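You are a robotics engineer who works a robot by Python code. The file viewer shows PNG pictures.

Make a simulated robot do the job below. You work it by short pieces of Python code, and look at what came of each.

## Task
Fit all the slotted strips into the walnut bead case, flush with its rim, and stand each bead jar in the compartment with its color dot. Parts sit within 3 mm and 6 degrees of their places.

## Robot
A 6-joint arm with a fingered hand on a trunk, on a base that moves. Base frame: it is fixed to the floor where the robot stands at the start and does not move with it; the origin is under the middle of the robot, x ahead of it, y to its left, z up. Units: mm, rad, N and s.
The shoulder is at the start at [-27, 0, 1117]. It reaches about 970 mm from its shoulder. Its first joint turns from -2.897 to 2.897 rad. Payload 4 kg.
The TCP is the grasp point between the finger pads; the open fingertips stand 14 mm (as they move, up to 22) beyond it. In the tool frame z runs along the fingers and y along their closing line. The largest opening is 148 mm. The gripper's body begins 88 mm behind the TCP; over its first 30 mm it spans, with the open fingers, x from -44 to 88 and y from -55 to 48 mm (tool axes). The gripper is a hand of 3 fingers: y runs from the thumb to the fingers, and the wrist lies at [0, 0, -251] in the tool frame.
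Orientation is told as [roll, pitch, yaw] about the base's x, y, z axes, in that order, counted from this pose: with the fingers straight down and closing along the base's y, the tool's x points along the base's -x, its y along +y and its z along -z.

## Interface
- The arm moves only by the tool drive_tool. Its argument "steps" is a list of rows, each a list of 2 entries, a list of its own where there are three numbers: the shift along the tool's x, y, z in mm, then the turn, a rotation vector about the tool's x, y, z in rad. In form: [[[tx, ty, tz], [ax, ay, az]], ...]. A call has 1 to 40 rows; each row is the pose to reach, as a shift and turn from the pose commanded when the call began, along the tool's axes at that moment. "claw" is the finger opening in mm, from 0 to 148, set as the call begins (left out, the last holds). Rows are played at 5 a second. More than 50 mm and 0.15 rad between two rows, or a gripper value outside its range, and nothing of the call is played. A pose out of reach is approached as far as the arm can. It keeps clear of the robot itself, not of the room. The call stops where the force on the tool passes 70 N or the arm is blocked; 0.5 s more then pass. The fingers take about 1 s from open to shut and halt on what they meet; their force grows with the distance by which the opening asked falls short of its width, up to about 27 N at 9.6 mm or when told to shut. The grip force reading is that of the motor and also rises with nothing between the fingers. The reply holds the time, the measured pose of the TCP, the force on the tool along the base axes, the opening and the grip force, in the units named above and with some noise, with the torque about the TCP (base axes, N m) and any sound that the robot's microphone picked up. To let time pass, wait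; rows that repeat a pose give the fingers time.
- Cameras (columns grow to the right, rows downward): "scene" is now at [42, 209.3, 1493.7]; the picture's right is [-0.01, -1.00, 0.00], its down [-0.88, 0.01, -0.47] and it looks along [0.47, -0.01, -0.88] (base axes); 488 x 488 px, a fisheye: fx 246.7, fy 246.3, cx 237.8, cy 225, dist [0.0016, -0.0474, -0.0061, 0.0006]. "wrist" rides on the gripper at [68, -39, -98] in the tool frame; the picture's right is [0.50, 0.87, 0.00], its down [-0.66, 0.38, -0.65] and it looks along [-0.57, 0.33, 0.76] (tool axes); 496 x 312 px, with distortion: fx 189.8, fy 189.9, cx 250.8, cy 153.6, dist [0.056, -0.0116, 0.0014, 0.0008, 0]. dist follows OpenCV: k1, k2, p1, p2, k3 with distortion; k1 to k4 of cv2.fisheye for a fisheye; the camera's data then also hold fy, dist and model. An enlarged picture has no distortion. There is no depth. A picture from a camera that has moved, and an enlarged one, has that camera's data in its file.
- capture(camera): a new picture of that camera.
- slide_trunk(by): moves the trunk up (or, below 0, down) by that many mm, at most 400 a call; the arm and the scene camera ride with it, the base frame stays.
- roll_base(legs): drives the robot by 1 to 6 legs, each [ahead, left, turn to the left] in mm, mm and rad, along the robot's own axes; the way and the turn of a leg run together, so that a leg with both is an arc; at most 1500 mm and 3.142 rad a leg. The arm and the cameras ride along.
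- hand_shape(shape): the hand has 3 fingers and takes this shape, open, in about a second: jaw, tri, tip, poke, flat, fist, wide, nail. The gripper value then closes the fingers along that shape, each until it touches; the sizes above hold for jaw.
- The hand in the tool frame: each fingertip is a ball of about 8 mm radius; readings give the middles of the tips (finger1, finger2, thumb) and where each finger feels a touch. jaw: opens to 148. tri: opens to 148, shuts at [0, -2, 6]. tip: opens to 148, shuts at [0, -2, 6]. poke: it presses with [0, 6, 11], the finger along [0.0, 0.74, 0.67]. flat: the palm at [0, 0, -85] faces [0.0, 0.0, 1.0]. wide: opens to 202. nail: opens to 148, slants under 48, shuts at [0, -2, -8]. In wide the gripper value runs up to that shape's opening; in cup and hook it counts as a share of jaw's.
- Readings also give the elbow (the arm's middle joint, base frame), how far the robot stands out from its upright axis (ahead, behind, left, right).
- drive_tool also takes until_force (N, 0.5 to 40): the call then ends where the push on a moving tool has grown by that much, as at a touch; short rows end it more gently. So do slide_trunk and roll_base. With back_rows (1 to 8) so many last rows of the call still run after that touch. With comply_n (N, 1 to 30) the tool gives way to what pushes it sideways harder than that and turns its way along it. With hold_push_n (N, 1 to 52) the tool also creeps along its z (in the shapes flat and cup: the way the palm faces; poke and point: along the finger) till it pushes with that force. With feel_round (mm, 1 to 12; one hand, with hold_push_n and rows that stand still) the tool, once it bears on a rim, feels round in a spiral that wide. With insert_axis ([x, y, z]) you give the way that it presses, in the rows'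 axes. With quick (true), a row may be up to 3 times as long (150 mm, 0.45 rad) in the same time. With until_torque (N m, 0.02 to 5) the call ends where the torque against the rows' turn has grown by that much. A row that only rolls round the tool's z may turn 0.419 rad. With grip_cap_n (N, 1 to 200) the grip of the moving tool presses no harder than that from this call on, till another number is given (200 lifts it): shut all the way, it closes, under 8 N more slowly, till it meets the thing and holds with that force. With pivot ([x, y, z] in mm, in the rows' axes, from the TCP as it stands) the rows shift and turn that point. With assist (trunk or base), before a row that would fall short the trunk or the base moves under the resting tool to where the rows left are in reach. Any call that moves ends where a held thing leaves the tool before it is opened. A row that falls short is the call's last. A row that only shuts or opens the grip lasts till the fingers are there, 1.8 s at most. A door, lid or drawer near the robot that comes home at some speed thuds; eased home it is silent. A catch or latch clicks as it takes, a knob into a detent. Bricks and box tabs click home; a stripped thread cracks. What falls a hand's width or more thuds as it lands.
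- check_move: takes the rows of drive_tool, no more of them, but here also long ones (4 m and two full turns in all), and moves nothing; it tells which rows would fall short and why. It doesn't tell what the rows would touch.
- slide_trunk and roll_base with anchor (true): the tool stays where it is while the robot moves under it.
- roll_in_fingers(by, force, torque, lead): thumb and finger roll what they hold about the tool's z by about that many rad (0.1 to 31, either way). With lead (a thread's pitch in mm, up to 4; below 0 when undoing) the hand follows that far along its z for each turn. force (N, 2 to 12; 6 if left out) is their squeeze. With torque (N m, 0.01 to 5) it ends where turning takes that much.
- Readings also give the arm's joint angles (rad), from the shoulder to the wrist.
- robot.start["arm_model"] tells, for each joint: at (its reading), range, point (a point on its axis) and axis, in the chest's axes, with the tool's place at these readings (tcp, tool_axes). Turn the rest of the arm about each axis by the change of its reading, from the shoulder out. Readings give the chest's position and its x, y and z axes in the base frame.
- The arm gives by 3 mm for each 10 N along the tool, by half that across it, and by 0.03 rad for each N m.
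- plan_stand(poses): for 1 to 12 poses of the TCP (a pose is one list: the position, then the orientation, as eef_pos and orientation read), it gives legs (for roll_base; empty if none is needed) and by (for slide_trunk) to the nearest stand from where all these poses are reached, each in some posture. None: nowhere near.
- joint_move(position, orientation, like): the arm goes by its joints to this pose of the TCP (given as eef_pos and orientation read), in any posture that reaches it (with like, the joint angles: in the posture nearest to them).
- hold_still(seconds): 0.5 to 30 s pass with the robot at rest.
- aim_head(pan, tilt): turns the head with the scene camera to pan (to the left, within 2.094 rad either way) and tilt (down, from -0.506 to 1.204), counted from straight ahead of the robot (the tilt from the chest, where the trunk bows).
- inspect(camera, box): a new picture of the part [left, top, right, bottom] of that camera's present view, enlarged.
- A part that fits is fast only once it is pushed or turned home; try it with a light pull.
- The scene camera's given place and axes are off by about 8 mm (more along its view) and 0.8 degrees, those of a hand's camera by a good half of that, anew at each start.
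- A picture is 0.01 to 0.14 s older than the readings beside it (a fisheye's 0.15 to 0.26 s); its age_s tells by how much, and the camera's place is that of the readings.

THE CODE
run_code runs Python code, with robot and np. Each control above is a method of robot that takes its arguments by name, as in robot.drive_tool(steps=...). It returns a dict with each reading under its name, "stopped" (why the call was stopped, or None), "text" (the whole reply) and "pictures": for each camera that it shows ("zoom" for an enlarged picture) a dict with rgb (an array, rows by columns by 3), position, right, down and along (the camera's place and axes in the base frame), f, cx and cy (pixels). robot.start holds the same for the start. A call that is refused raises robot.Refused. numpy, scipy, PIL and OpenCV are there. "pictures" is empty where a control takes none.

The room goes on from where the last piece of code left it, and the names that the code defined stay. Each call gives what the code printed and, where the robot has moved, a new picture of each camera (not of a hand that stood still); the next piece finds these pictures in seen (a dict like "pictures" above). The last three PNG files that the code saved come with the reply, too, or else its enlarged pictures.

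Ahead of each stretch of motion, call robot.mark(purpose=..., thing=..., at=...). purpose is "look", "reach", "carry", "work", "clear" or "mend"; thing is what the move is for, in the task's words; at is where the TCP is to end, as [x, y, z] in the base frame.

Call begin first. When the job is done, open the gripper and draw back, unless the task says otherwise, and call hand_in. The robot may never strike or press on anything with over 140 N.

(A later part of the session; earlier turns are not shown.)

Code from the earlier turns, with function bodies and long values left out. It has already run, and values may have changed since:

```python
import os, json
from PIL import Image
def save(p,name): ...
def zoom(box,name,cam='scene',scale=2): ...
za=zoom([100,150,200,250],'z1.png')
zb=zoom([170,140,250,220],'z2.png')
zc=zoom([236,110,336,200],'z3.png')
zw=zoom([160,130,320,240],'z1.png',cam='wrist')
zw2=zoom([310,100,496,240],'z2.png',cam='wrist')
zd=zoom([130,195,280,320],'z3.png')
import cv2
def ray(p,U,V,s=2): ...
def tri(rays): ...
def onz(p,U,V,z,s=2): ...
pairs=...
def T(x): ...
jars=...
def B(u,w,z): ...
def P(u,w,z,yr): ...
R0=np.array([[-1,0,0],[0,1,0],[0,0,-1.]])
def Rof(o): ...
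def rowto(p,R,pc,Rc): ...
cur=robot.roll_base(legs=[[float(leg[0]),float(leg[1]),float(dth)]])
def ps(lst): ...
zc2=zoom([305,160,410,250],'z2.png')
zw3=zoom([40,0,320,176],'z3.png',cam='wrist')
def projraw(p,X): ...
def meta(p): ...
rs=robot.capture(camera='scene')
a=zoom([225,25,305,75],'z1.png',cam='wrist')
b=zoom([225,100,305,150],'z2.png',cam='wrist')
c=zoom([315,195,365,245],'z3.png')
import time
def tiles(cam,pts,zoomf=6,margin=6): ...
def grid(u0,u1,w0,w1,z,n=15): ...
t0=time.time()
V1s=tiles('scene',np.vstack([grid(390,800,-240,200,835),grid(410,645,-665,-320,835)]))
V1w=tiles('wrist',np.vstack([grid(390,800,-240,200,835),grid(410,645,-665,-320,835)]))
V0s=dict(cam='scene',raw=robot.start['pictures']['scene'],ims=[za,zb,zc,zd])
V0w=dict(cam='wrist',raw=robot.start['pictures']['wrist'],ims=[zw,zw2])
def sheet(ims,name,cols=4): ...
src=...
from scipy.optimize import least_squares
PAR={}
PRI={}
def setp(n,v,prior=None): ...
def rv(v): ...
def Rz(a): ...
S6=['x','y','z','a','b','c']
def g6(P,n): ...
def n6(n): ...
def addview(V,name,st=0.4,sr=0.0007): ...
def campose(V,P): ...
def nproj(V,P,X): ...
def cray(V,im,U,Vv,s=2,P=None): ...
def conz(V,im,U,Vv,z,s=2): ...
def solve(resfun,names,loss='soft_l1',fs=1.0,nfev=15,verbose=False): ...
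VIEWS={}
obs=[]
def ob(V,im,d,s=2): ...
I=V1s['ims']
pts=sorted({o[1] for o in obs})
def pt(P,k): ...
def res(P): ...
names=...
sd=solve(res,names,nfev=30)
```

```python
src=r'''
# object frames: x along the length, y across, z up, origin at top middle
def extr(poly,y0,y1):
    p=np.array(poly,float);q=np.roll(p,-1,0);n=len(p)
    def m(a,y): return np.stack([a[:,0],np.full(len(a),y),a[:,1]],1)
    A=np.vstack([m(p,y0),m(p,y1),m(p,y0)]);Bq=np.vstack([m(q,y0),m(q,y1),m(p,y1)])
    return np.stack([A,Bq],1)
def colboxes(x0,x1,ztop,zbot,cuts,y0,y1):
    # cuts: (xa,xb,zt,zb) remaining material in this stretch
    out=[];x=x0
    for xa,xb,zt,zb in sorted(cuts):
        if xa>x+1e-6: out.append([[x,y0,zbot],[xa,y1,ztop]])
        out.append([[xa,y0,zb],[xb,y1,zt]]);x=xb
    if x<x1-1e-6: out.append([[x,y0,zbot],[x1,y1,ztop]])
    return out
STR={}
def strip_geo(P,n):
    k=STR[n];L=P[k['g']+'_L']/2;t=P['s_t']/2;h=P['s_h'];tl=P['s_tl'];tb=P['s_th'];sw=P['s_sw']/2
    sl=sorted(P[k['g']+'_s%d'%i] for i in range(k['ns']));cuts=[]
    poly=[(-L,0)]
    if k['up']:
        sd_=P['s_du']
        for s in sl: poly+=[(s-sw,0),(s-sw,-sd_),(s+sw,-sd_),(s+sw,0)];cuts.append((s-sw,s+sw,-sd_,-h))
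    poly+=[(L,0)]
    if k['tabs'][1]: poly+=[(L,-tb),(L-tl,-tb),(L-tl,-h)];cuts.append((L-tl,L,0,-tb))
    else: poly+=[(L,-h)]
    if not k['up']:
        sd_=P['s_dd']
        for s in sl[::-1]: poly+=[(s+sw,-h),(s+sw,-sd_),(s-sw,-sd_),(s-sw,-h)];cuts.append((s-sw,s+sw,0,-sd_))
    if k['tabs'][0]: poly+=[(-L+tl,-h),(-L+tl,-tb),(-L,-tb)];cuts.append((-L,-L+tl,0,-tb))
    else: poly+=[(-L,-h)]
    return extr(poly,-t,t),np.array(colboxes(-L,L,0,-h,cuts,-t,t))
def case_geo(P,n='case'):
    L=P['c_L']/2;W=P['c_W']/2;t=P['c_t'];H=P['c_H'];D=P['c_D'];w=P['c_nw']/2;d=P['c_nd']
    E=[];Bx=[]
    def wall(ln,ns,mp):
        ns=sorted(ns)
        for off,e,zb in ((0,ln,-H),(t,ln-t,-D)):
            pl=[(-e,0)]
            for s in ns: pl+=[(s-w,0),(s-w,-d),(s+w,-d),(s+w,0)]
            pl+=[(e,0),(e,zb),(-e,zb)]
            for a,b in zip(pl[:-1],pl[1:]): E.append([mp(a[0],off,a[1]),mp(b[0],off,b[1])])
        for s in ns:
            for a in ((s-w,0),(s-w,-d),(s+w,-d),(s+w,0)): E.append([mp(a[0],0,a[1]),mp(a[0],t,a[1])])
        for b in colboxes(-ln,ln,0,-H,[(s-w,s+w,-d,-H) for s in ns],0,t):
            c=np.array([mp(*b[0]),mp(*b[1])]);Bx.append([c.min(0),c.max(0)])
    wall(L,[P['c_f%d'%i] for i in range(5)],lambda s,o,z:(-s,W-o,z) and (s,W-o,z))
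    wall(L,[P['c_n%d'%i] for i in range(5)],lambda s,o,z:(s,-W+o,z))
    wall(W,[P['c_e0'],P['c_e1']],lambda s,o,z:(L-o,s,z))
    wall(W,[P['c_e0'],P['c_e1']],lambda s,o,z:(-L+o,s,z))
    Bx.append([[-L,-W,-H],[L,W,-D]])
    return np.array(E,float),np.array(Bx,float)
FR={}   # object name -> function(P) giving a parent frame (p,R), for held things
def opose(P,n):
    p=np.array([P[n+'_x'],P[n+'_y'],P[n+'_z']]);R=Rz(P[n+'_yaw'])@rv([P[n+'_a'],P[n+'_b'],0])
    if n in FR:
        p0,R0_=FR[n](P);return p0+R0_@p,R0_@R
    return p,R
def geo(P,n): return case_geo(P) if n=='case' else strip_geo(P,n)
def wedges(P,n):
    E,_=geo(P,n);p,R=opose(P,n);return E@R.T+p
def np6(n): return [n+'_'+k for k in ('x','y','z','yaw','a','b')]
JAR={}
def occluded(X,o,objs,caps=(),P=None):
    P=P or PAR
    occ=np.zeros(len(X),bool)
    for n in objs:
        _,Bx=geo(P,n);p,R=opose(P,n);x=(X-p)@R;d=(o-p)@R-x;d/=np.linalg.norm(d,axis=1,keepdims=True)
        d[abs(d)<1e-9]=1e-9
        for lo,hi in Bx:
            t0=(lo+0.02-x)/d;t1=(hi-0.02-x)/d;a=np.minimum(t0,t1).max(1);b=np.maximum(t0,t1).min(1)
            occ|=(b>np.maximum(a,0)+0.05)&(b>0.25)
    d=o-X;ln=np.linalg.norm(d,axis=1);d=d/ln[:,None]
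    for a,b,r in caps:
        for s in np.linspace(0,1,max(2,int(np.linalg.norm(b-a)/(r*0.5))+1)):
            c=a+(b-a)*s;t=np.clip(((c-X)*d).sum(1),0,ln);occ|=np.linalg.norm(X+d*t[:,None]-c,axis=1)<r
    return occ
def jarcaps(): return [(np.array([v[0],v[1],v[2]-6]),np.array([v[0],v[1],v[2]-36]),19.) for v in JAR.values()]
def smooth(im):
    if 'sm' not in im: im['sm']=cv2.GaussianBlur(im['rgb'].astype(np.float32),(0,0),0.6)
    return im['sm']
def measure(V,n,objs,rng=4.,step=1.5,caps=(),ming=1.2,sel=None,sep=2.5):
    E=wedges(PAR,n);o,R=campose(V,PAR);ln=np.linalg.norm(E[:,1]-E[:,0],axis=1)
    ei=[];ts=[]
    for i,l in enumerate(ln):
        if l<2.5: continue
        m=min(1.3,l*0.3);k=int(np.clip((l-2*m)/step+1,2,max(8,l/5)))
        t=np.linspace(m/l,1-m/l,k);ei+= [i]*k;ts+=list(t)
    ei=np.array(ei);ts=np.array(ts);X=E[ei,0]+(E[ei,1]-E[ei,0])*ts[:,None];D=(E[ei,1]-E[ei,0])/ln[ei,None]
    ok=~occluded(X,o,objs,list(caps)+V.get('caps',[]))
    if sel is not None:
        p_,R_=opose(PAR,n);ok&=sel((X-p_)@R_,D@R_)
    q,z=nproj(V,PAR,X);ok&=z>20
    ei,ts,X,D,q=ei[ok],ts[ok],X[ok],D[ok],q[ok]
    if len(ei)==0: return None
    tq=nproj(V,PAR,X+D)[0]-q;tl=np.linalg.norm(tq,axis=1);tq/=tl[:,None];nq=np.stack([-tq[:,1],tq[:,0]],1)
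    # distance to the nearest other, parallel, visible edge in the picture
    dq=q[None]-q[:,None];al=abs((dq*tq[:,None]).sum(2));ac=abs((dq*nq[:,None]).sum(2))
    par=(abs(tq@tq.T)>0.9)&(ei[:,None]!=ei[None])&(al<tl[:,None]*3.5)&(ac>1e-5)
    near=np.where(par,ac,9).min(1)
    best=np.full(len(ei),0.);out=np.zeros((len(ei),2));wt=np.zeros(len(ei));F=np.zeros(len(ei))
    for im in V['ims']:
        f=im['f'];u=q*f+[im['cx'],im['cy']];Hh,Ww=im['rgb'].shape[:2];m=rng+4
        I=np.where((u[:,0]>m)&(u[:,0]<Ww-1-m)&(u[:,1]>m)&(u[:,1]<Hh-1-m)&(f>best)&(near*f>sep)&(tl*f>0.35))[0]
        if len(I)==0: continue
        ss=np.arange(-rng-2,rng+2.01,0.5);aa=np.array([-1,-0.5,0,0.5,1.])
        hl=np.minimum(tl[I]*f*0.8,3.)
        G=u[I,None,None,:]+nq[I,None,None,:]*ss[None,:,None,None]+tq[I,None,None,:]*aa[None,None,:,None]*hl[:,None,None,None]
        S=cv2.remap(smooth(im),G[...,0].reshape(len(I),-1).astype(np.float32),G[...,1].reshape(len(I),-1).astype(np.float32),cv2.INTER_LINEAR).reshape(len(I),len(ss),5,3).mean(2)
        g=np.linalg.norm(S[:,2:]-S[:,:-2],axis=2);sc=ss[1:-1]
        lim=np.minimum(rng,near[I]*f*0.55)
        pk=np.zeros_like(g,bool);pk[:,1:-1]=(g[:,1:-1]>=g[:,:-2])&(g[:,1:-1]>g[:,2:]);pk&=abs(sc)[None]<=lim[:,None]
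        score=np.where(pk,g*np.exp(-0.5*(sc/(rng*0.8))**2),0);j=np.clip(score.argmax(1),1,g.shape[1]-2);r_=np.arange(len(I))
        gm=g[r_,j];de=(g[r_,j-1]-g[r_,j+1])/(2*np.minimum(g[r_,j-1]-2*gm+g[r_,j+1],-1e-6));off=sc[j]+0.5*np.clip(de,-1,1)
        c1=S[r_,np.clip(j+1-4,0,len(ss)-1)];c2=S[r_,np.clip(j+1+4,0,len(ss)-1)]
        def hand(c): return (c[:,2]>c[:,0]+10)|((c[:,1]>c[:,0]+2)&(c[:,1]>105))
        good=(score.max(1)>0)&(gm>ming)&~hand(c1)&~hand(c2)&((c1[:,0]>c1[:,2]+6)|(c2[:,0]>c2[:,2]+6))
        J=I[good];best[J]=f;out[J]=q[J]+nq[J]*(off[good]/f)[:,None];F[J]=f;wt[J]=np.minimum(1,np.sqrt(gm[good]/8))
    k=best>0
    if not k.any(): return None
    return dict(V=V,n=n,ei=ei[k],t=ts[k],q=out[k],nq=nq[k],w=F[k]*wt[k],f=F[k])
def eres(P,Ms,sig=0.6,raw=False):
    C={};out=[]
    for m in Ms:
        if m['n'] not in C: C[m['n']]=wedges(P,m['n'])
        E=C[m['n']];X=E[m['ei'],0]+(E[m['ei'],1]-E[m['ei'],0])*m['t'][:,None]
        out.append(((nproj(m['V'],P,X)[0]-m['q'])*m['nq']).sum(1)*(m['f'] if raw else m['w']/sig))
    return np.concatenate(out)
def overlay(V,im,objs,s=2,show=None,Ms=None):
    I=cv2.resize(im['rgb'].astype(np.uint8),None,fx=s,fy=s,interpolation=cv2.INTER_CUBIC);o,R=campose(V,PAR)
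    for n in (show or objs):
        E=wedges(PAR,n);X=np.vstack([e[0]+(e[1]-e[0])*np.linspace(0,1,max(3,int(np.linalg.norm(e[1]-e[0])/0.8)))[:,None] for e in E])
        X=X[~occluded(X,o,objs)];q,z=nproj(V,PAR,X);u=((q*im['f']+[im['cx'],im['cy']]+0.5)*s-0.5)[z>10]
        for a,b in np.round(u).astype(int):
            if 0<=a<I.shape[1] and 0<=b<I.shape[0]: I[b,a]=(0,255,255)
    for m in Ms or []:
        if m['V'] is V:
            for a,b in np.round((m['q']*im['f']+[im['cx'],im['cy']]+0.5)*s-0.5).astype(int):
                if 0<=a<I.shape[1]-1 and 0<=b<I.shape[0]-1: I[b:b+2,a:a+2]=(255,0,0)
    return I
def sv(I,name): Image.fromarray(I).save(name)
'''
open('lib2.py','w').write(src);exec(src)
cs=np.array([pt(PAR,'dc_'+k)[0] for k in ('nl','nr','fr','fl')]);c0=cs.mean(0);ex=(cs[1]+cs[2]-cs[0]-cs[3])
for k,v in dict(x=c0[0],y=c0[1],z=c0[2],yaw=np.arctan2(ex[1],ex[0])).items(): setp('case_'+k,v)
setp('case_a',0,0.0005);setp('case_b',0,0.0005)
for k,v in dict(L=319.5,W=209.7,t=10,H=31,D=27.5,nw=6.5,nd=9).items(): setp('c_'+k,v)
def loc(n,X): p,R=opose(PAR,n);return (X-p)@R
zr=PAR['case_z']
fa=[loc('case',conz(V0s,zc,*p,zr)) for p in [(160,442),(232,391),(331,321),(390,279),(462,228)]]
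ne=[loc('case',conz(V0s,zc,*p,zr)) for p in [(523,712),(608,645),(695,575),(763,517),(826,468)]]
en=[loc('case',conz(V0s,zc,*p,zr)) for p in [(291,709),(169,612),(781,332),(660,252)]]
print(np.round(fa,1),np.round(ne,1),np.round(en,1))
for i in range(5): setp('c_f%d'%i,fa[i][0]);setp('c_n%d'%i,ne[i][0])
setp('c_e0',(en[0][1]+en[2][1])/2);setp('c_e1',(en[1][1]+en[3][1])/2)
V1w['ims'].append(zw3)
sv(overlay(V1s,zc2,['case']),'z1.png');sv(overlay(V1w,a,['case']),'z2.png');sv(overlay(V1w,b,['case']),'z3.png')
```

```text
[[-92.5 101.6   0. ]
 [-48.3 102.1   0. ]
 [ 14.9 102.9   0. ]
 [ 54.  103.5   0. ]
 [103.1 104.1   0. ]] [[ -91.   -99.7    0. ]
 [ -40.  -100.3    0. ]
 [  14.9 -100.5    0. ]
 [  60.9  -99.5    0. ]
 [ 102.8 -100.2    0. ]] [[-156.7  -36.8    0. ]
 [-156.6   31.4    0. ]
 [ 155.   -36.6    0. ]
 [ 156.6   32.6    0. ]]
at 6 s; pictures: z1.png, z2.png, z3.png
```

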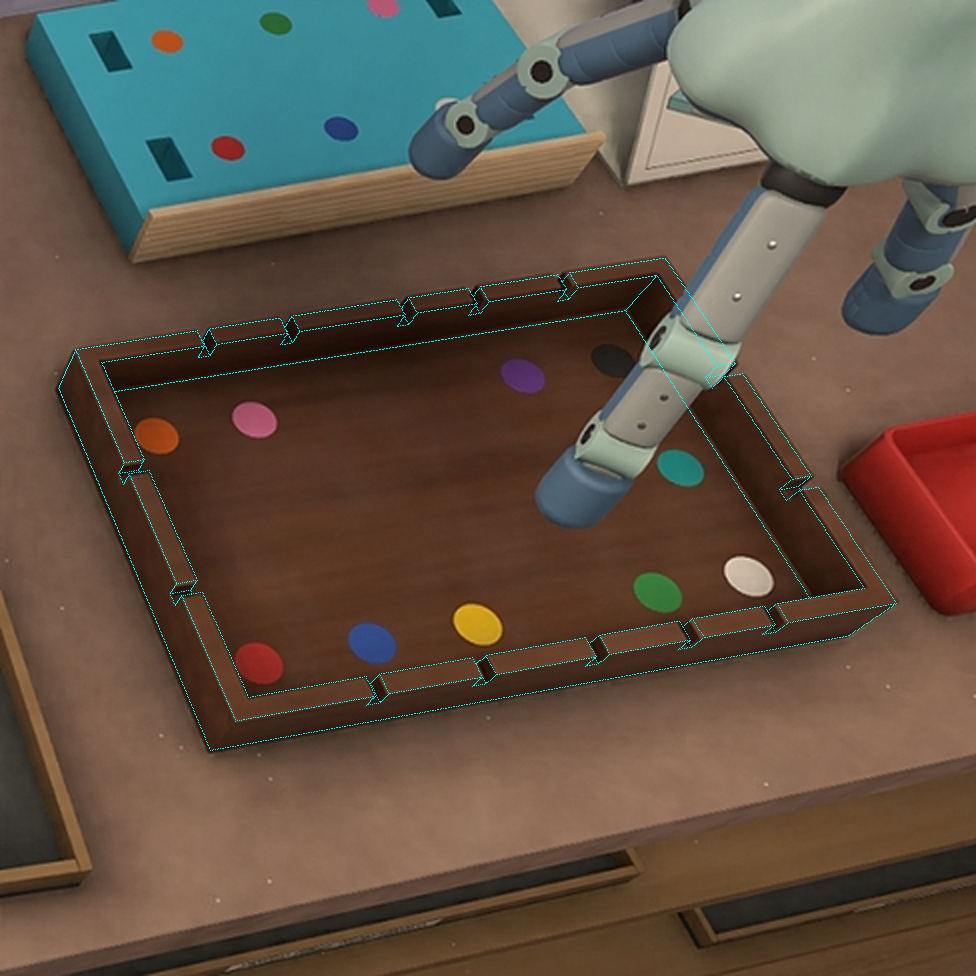

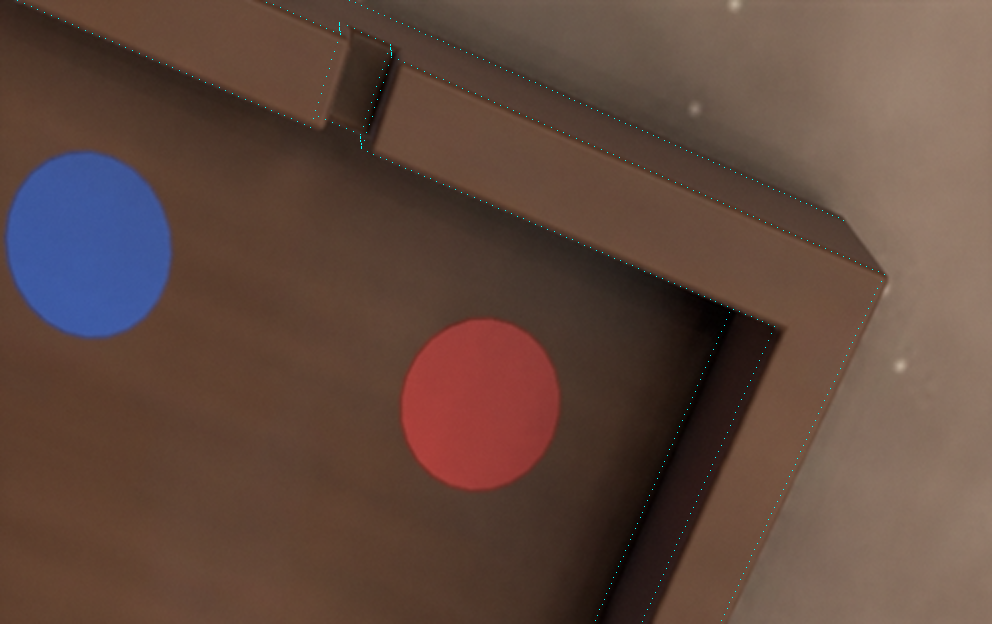

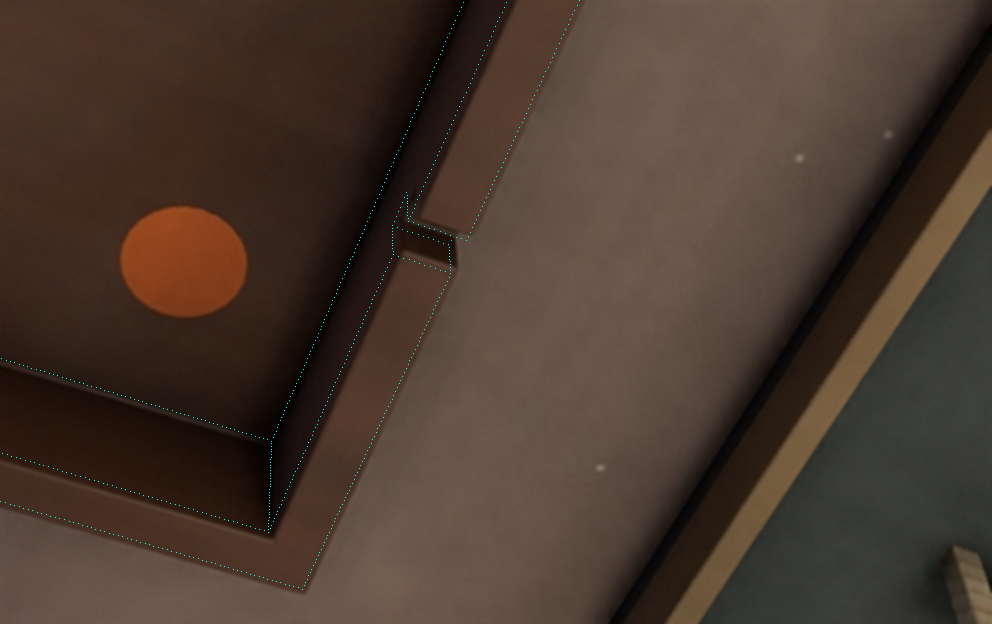

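```python
cn=[k for k in PAR if k.startswith('c_')]
camn=n6('wrist_')+n6('scene_')
for rng in (7,4,3):
    Ms=[m for m in (measure(V,'case',['case'],rng) for V in VIEWS.values()) if m]
    sd=solve(lambda P:np.concatenate([eres(P,Ms,1.0),res(P)]),names+cn+np6('case'),loss='cauchy',nfev=8)
    print([(m['V']['name'],len(m['t']),round(np.median(abs(eres(PAR,[m],raw=True))),2)) for m in Ms])
print({k:round(PAR[k],2) for k in cn},[round(PAR[k],4) for k in np6('case')])
for n in ['wrist_','scene_']+list(VIEWS): print(n,np.array([PAR[k] for k in n6(n)]))
for k,v in dict(t=5.5,h=26,tl=10.5,th=8.5,sw=6.5,du=13,dd=13).items(): setp('s_'+k,v)
zt_=PAR['case_z']-PAR['c_H']+3+26
def initstrip(n,V,im,a,b,g,tabs,up,slots,flip=False,zs=0):
    A=conz(V,im,*a,zt_);Bq=conz(V,im,*b,zt_);c=(A+Bq)/2;e=(Bq-A)*(-1 if flip else 1)
    for k,v in dict(x=c[0],y=c[1],z=c[2],yaw=np.arctan2(e[1],e[0])).items(): setp(n+'_'+k,v)
    setp(n+'_a',0,0.02);setp(n+'_b',0,0.001)
    STR[n]=dict(g=g,tabs=tabs,up=up,ns=len(slots));setp(g+'_L',np.linalg.norm(e))
    out=[]
    for i,s in enumerate(slots):
        o,d=cray(V,im,*s);p,R=opose(PAR,n)
        if up: X=o+d*(zt_-o[2])/d[2]
        else:
            yv=2.75 if flip else -2.75
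            X=o+d*(((p+R[:,1]*yv-o)@R[:,1])/(d@R[:,1]))
        l=loc(n,X);setp(g+'_s%d'%i,l[0]);out.append(np.round(l,1))
    print(n,round(PAR[g+'_L'],1),np.round(T(c),1),out)
initstrip('L1',V0s,za,(127,578),(813,175),'gL1',(1,1),True,[(265,498),(375,433),(459,383),(518,346),(590,303),(680,251)],flip=True)
initstrip('L2',V0s,za,(174,649),(868,228),'gL2',(1,1),True,[(331,551),(450,478),(508,443),(568,406),(661,350),(749,296)])
initstrip('C1',V0s,za,(245,725),(723,427),'gC1',(1,1),False,[(423,647),(574,550)])
initstrip('C2',V0s,za,(308,814),(790,502),'gC2',(1,1),False,[(504,718),(657,620)],flip=True)
initstrip('C3',V0s,za,(373,909),(860,580),'gC3',(1,1),False,[(553,817),(708,712)])
initstrip('S1',V0s,zb,(256,438),(462,312),'gS1',(1,0),False,[(447,358)])
initstrip('S2',V0s,zb,(317,520),(547,374),'gS2',(1,0),False,[(353,540)],flip=True)
initstrip('S3',V0s,zb,(390,600),(626,444),'gS3',(0,0),False,[(427,617),(610,493)])
initstrip('S4',V0s,zb,(480,668),(692,529),'gS4',(1,0),False,[(515,686)],flip=True)
initstrip('S5',V0s,zb,(550,758),(784,598),'gS5',(1,0),False,[(766,648)])
SN=list(STR)
sv(overlay(V1s,V1s['ims'][0],SN),'z1.png');sv(overlay(V1s,V1s['ims'][2],SN),'z2.png');sv(overlay(V0s,zb,SN),'z3.png')
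```

```text
[('v0s', 963, np.float64(0.13)), ('v0w', 754, np.float64(0.22)), ('v1s', 911, np.float64(0.15)), ('v1w', 682, np.float64(0.33))]
[('v0s', 980, np.float64(0.13)), ('v0w', 758, np.float64(0.21)), ('v1s', 931, np.float64(0.13)), ('v1w', 694, np.float64(0.3))]
[('v0s', 976, np.float64(0.12)), ('v0w', 770, np.float64(0.21)), ('v1s', 932, np.float64(0.13)), ('v1w', 695, np.float64(0.28))]
{'c_L': 319.91, 'c_W': 209.89, 'c_t': 9.67, 'c_H': 33.51, 'c_D': 27.46, 'c_nw': 6.22, 'c_nd': 9.41, 'c_f0': -92.09, 'c_n0': -92.02, 'c_f1': -47.92, 'c_n1': -40.02, 'c_f2': 14.11, 'c_n2': 14.04, 'c_f3': 52.09, 'c_n3': 58.05, 'c_f4': 100.11, 'c_n4': 100.14, 'c_e0': -38.11, 'c_e1': 30.04} [703.8128, 4.8838, 852.6524, -0.8363, -0.0001, -0.0002]
wrist_ [ 0.408   5.1708  1.6371 -0.0009  0.0024 -0.0054]
scene_ [-0.3976  4.719   1.7868 -0.0006  0.0001  0.0027]
v0s [-0.0864  0.1358 -0.2134 -0.0001 -0.      0.0001]
v0w [-0.0993 -0.0875  0.2592  0.0009  0.0002 -0.0004]
v1s [ 0.0843 -0.1108  0.2228  0.0001  0.     -0.    ]
v1w [ 0.1083  0.201  -0.2232 -0.0009 -0.0002  0.0003]
L1 319.4 [763.5  11.2 848.1] [array([101.6,   0.5,   0. ]), array([53.1,  0.3,  0. ]), array([14.7,  0. ,  0. ]), array([-13.5,  -1.1,   0. ]), array([-48.1,  -1.4,   0. ]), array([-92.2,  -1. ,   0. ])]
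L2 320.7 [722.5  13.3 848.1] [array([-93.9,   1.2,   0. ]), array([-41.3,   1.5,   0. ]), array([-15. ,   1.5,   0. ]), array([13. ,  1.7,  0. ]), array([57.2,  1.6,  0. ]), array([100.8,   1.9,   0. ])]
C1 210.1 [677.3  65.9 848.1] [array([-38.2,  -2.7, -13.4]), array([ 29.5,  -2.7, -12.3])]
C2 209.7 [628.9  68.3 848.1] [array([ 30.5,   2.8, -12.6]), array([-37.1,   2.8, -13.7])]
C3 210.0 [580.5  71.  848.1] [array([-37.9,  -2.7, -12.3]), array([ 29.8,  -2.8, -12.6])]
S1 75.1 [ 673.1 -160.1  848.1] [array([ 28.2,  -2.8, -11.2])]
S2 83.8 [ 637.1 -158.4  848.1] [array([ 33.6,   2.8, -13.5])]
S3 86.0 [ 600.8 -156.5  848.1] [array([-34.1,  -2.7, -13.2]), array([ 33.7,  -2.7, -12.3])]
S4 75.8 [ 564.8 -154.6  848.1] [array([ 29.4,   2.8, -13.5])]
S5 83.7 [ 528.7 -152.9  848.1] [array([ 32.6,  -2.7, -12.8])]
at 6 s; pictures: z1.png, z2.png, z3.png
```

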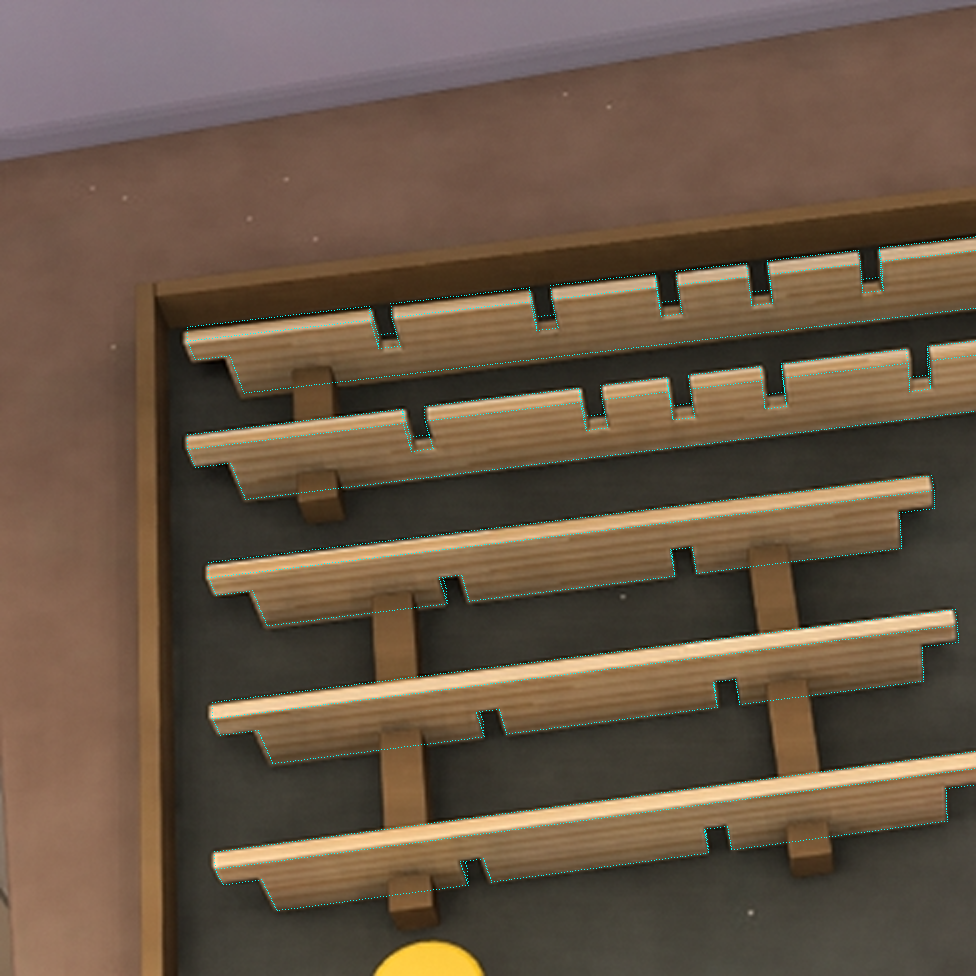

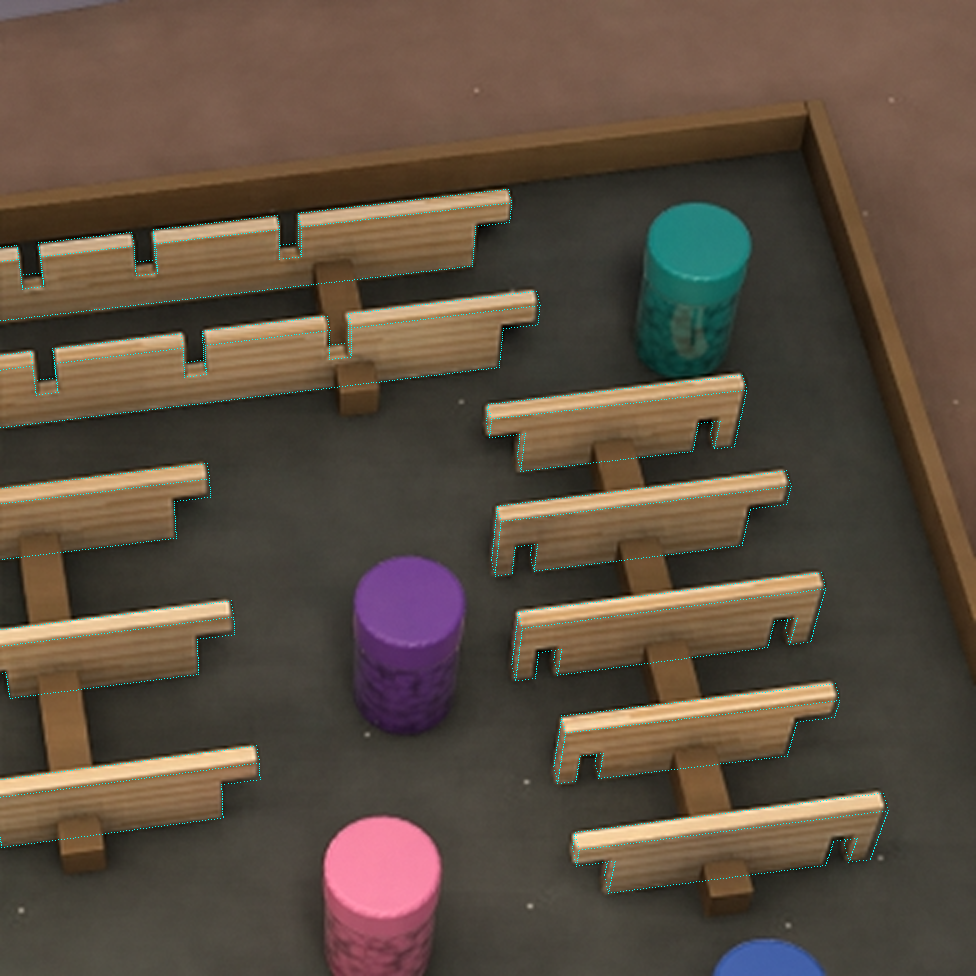

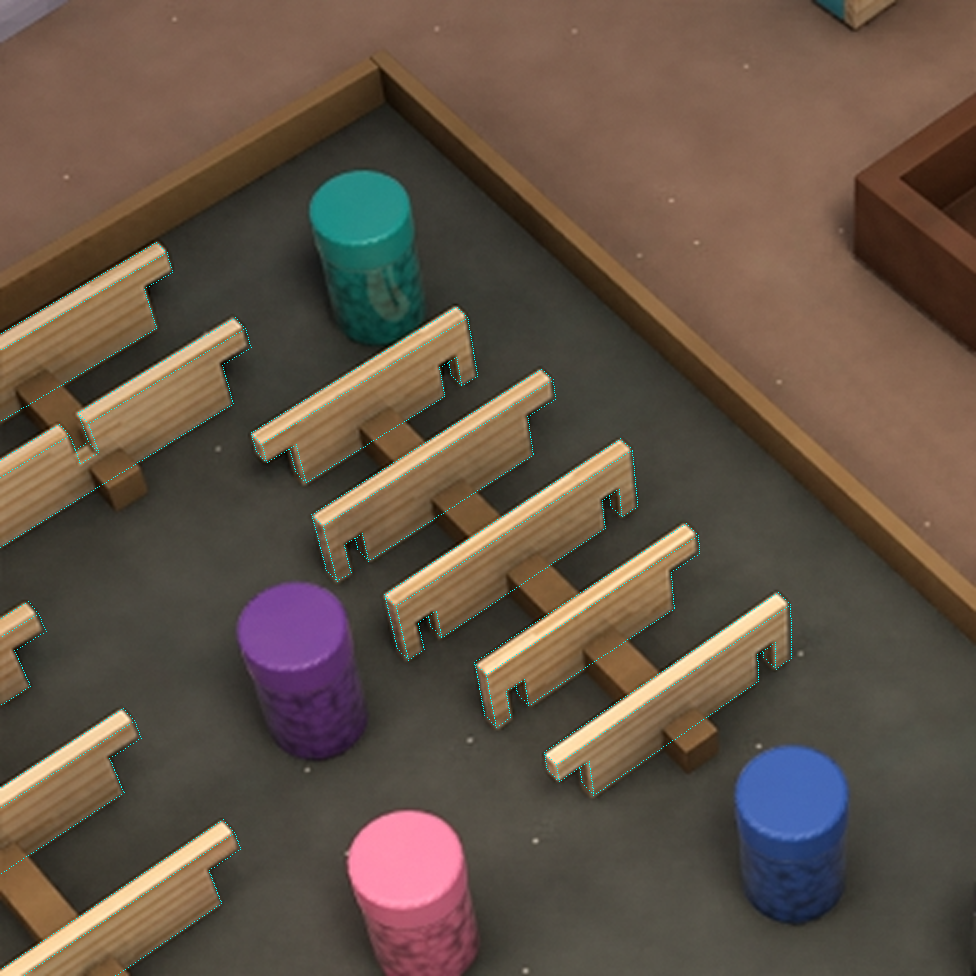

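```python
for k in jars.keys()|{'teal'}: JAR[k]=pt(PAR,'j'+k)[0]
sn=[k for k in PAR if k.startswith('s_') or k.startswith('g')]
ALL=SN+['case']
t0=time.time()
for rng in (4,3,2.5):
    Ms=[m for m in (measure(V,n,ALL,rng,caps=jarcaps()) for V in VIEWS.values() for n in ALL) if m]
    nm=camn+sum([n6(v) for v in VIEWS],[])+cn+sn+sum([np6(n) for n in ALL],[])
    sd=solve(lambda P:eres(P,Ms,1.0),nm,loss='cauchy',nfev=5)
    print(time.time()-t0,[(v,sum(len(m['t']) for m in Ms if m['V']['name']==v),round(float(np.median(abs(eres(PAR,[m for m in Ms if m['V']['name']==v],raw=True)))),2)) for v in VIEWS])
print({k:round(PAR[k],2) for k in cn+sn})
for n in ALL: print(n,np.array([PAR[k] for k in np6(n)]),np.round(T(opose(PAR,n)[0]),1))
for n in ['wrist_','scene_']+list(VIEWS): print(n,np.array([PAR[k] for k in n6(n)]),np.array([sd[k] for k in n6(n)]))
print(sd['case_z'],sd['case_x'],sd['case_y'])
```

```text
14.65421748161316 [('v0s', 2663, 0.17), ('v0w', 1235, 0.25), ('v1s', 2486, 0.18), ('v1w', 1719, 0.28)]
29.223033666610718 [('v0s', 2650, 0.18), ('v0w', 1149, 0.23), ('v1s', 2500, 0.16), ('v1w', 1777, 0.22)]
43.84100270271301 [('v0s', 2671, 0.18), ('v0w', 1150, 0.22), ('v1s', 2504, 0.16), ('v1w', 1788, 0.22)]
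{'c_L': 319.92, 'c_W': 209.87, 'c_t': 9.68, 'c_H': 33.51, 'c_D': 27.46, 'c_nw': 6.23, 'c_nd': 9.43, 'c_f0': -92.09, 'c_n0': -92.05, 'c_f1': -47.92, 'c_n1': -40.02, 'c_f2': 14.11, 'c_n2': 14.03, 'c_f3': 52.08, 'c_n3': 58.07, 'c_f4': 100.1, 'c_n4': 100.13, 'c_e0': -38.12, 'c_e1': 30.04, 's_t': 4.82, 's_h': 27.38, 's_tl': 10.01, 's_th': 8.18, 's_sw': 6.15, 's_du': 14.44, 's_dd': 12.99, 'gL1_L': 319.16, 'gL1_s0': 100.2, 'gL1_s1': 51.96, 'gL1_s2': 13.95, 'gL1_s3': -14.12, 'gL1_s4': -48.18, 'gL1_s5': -92.12, 'gL2_L': 319.17, 'gL2_s0': -92.05, 'gL2_s1': -39.92, 'gL2_s2': -13.98, 'gL2_s3': 14.11, 'gL2_s4': 58.04, 'gL2_s5': 100.1, 'gC1_L': 209.06, 'gC1_s0': -38.04, 'gC1_s1': 30.11, 'gC2_L': 209.1, 'gC2_s0': 29.99, 'gC2_s1': -38.07, 'gC3_L': 209.03, 'gC3_s0': -38.09, 'gC3_s1': 29.94, 'gS1_L': 75.19, 'gS1_s0': 28.8, 'gS2_L': 83.19, 'gS2_s0': 32.84, 'gS3_L': 85.63, 'gS3_s0': -34.05, 'gS3_s1': 34.03, 'gS4_L': 75.11, 'gS4_s0': 28.78, 'gS5_L': 83.22, 'gS5_s0': 32.89}
L1 [548.5265 527.7702 851.1273   2.2697  -0.0197  -0.0002] [761.1  11.9 851.1]
L2 [517.9074 502.0072 851.1282  -0.8717   0.0103   0.0004] [721.1  13.9 851.1]
C1 [448.8878 509.484  850.9786  -0.8726   0.0138  -0.0001] [675.8  66.5 851. ]
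C2 [412.0873 478.5471 850.9063   2.2693  -0.0115   0.0004] [627.7  68.9 850.9]
C3 [375.1499 447.5177 851.1717  -0.8738   0.0138   0.0001] [579.6  71.4 851.2]
S1 [599.8807 341.973  851.1234  -0.8714   0.0126   0.    ] [ 671.9 -159.   851.1]
S2 [572.3322 318.837  851.0278   2.2699  -0.0103  -0.0001] [ 636.  -157.1  851. ]
S3 [544.606  295.547  851.203   -0.8713   0.0135   0.    ] [ 599.9 -155.3  851.2]
S4 [517.1077 272.346  850.9949   2.2707  -0.0077  -0.0001] [ 563.9 -153.5  851. ]
S5 [489.4622 249.0531 851.051   -0.8727   0.0062  -0.0003] [ 527.8 -151.7  851.1]
case [703.931    4.9814 853.2706  -0.8365   0.      -0.0003] [ 518.2 -476.4  853.3]
wrist_ [ 0.3786  5.7798  1.2641 -0.0007  0.0024 -0.0053] [2.5319 2.1108 2.1422 0.0008 0.0022 0.0026]
scene_ [-0.4966  4.6399  1.5561 -0.0001  0.0001  0.0029] [0.9812 1.3727 2.6879 0.0008 0.0017 0.003 ]
v0s [-0.202   0.1982 -0.0251 -0.      0.     -0.    ] [0.3552 0.3533 0.3151 0.0005 0.0005 0.0005]
v0w [-0.1332 -0.1412  0.1691  0.0008  0.0004 -0.0005] [0.3545 0.3426 0.3301 0.0006 0.0006 0.0005]
v1s [ 0.1994 -0.1737  0.0334  0.     -0.      0.0001] [0.3549 0.3532 0.3143 0.0005 0.0005 0.0005]
v1w [ 0.1415  0.2681 -0.1413 -0.0008 -0.0004  0.0004] [0.356  0.3415 0.3299 0.0006 0.0006 0.0005]
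3.1977856928802537 2.974208984616018 2.2902062331502626
at 6 s; pictures: none, as the robot has not moved
```

```python
src=r'''
def Rpose(q): return rv([q[4],q[5],0])@Rz(q[3])@R0      # q = x,y,z,yaw,tilt x,tilt y (base axes)
def qof(p,R,near):
    M=R@R0.T;z=M[:,2];ax=np.cross([0,0,1.],z);s=np.linalg.norm(ax);t=ax*(np.arcsin(min(s,1))/s if s>1e-12 else 1)
    N=rv(t).T@M;y=np.arctan2(N[1,0],N[0,0]);y+=2*np.pi*round((near-y)/(2*np.pi))
    return np.array([*p,y,t[0],t[1]])
def Q(p,yaw,tx=0,ty=0): return np.array([p[0],p[1],p[2],yaw,tx,ty],float)
def meas(r=None):
    r=r or cur;return qof(np.array(r['eef_pos']),Rof(r['orientation']),CMD[3])
def path(q0,vias,vmax=46.,acc=16.,blend=45.,vend=None,v0=None):
    W=np.array([1,1,1,46/0.14,46/0.14,46/0.14]);Pn=[np.array(q0)]+[np.array(v,float) for v in vias]
    def dist(a,b): d=(b-a)*W;return max(np.linalg.norm(d[:3]),np.linalg.norm(d[3:]))
    pts=[Pn[0]]
    for i in range(1,len(Pn)-1):
        a,b,c=Pn[i-1:i+2];bl=blend[i-1] if hasattr(blend,'__len__') else blend
        la,lc=dist(a,b),dist(b,c);fa=min(bl/la,0.5 if i>1 else 0.999);fc=min(bl*1.6/lc,0.5 if i<len(Pn)-2 else 0.999)
        s=b+(a-b)*fa;e=b+(c-b)*fc
        pts+=[(1-t)**2*s+2*t*(1-t)*b+t*t*e for t in np.linspace(0,1,12)]
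    pts.append(Pn[-1]);pts=np.array(pts)
    S=np.concatenate([[0],np.cumsum([dist(a,b)+1e-9 for a,b in zip(pts[:-1],pts[1:])])]);Lt=S[-1]
    ve=vend or acc*0.5;vs=v0 or acc*0.7
    n=1
    while True:
        i=np.arange(n);v=np.minimum(np.minimum(vs+acc*i,ve+acc*(n-1-i)),vmax)
        if v.sum()>=Lt-1e-6: break
        n+=1
    s=np.cumsum(v)*Lt/v.sum()
    return np.stack([np.interp(s,S,pts[:,k]) for k in range(6)],1)
def rows(qs):
    p,R=CMD[:3],Rpose(CMD);return [rowto(q[:3],Rpose(q),p,R) for q in qs]
def brief(r):
    keep=('t:','eef_pos','orientation','force','wrist_torque','grip_width','gripper_force','fingertips','joint angles')
    skip=('shape','elbow','trunk travel','robot x','stands out','chest','head pan','stops so')
    print(' | '.join(l for l in r['text'].split('\n') if not l.startswith(skip)))
def play(qs,quiet=False,**kw):
    global CMD,cur
    cur=robot.drive_tool(steps=rows(qs),**kw)
    CMD=np.array(qs[-1],float)
    if 'commanded pose is now' in cur['text'] or cur['stopped']:
        CMD=meas();print('STOP:',cur['stopped'])
    if not quiet: brief(cur);print('   meas-cmd',np.round((meas()-CMD)[:3],2),np.round((meas()-CMD)[3:],4))
    return cur
def check(qs):
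    t=robot.check_move(steps=rows(qs))['text'].split('\n')[0];return t
def go(vias,vmax=46.,acc=16.,blend=45.,vend=None,v0=None,hold=0,**kw):
    qs=path(CMD,vias,vmax,acc,blend,vend,v0);qs=np.vstack([qs]+[qs[-1]]*hold)
    c=check(qs)
    if not c.startswith('every row'): raise RuntimeError(c)
    return play(qs,**kw)
def up(q,z): q=np.array(q,float);q[2]=z;return q
def mark(purpose,thing,q): robot.mark(purpose=purpose,thing=thing,at=[float(v) for v in q[:3]])
def graspq(n,sx,yaw,depth,yoff):
    p,R=opose(PAR,n);X=p+R[:,0]*sx;y=PAR[n+'_yaw'];y+=np.pi*round((yaw-y)/np.pi)
    ty=np.array([-np.sin(y),np.cos(y),0]);return Q(X-ty*yoff+[0,0,6-depth],y)
'''
open('lib3.py','w').write(src);exec(src)
CMD=Q([0,0,0],0.558);CMD=meas();print(CMD)
gq=graspq('L2',36,-0.87,9,-4.5);print(gq)
hv=up(gq,890)
qs=path(CMD,[up(hv,935),hv]);print(len(qs),check(qs))
mark('reach','long slotted strip',gq)
r=go([up(hv,935),hv],claw=24)
print(r['text'])
```

```text
[ 583.9      25.8    1079.1       0.558     0.0003    0.0014]
[544.5182 477.3473 848.113   -0.8717   0.       0.    ]
14 every row is in reach
t: 9.5 | eef_pos: [542.5, 478.7, 889.3] | orientation: [-0.001, 0.002, -0.873] | force: [0.5, -0.2, -0.2] | wrist_torque: [0.02, -0.03, 0.02] | grip_width: 23.3 | gripper_force: 0.1 | fingertips: [[17.0, 9.8, 6.4], [-17.2, 10.0, 5.5], [-0.7, -19.7, 6.8]] | joint angles: [-0.394, 0.906, 0.0, 1.04, -0.059, 1.066, 0.279] | joints allow a turn about the tool's z of: [2.618, -3.142]
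   meas-cmd [-2.02  1.35 -0.7 ] [-0.0013  0.0009  0.0021]
t: 9.5
eef_pos: [542.5, 478.7, 889.3]
orientation: [-0.001, 0.002, -0.873]
force: [0.5, -0.2, -0.2]
wrist_torque: [0.02, -0.03, 0.02]
grip_width: 23.3
gripper_force: 0.1
shape: jaw
fingertips: [[17.0, 9.8, 6.4], [-17.2, 10.0, 5.5], [-0.7, -19.7, 6.8]]
joint angles: [-0.394, 0.906, 0.0, 1.04, -0.059, 1.066, 0.279]
elbow: [362.7, 212.7, 1274.9]
joints allow a turn about the tool's z of: [2.618, -3.142]
trunk travel left (down, up): [-268.0, 49.0]
robot x, y, heading: [174.6, -43.7, 0.558]
stands out: [641.0, 283.0, 340.0, 260.0]
chest position: [131.9, -76.6, 1121.5]
chest axes: [[0.84, 0.5244, -0.1397], [-0.5296, 0.8483, 0.0], [0.1185, 0.074, 0.9902]]
head pan, tilt: [-0.01, 1.084]
stops so far: 1
at 10 s; pictures: scene, wrist
```

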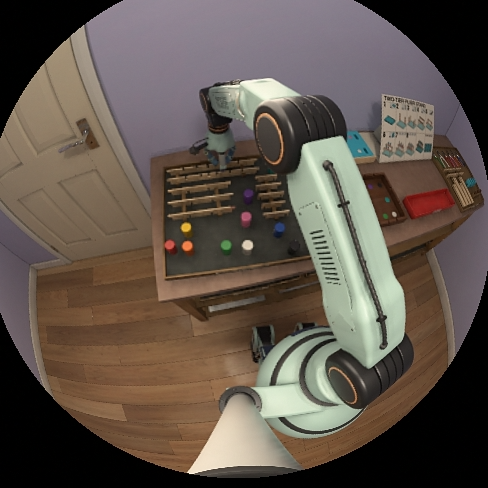

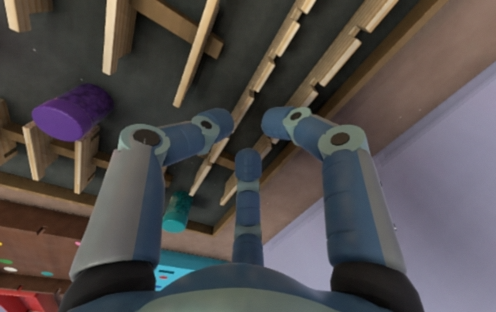

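```python
def toolpose(r=None):
    r=r or cur;return np.array(r['eef_pos'],float),Rof(r['orientation'])
def handcaps(r=None):
    r=r or cur;p,R=toolpose(r);out=[]
    for t in np.array(r['fingertips']):
        e=np.array([t[0],t[1],0]);rr=np.linalg.norm(e);e/=rr
        k1=e*(rr+8)+[0,0,-16];k2=e*(rr*0.55+36)+[0,0,-46];k3=e*36+[0,0,-95]
        for a_,b_,rad in ((t,k1,11.5),(k1,k2,12),(k2,k3,13)): out.append((p+R@a_,p+R@b_,rad))
    out.append((p+R@[0,0,-135],p+R@[0,0,-230],44.))
    return out
def spts(n,k=25):
    E=wedges(PAR,n);return np.vstack([E[:,0]+(E[:,1]-E[:,0])*t for t in np.linspace(0,1,k)])
V2w=addview(tiles('wrist',np.vstack([spts(n) for n in SN]),zoomf=3),'v2w');V2w['caps']=handcaps()
V2s=addview(tiles('scene',np.vstack([spts('L2'),np.array(cur['eef_pos'])[None]])),'v2s');V2s['caps']=handcaps()
print(len(V2w['ims']),len(V2s['ims']))
zz=zoom([170,70,330,190],'z2.png',cam='wrist')
sv(overlay(V2w,zz,SN),'z2.png')
zs=zoom([185,120,255,190],'z3.png');sv(overlay(V2s,zs,SN),'z3.png')
sv(np.vstack([np.hstack([overlay(V2w,im,SN,1) for im in V2w['ims'][i:i+3]]) for i in (0,3,6)]),'z1.png')
```

```text
9 2
at 10 s; pictures: z2.png, z3.png, z1.png
```

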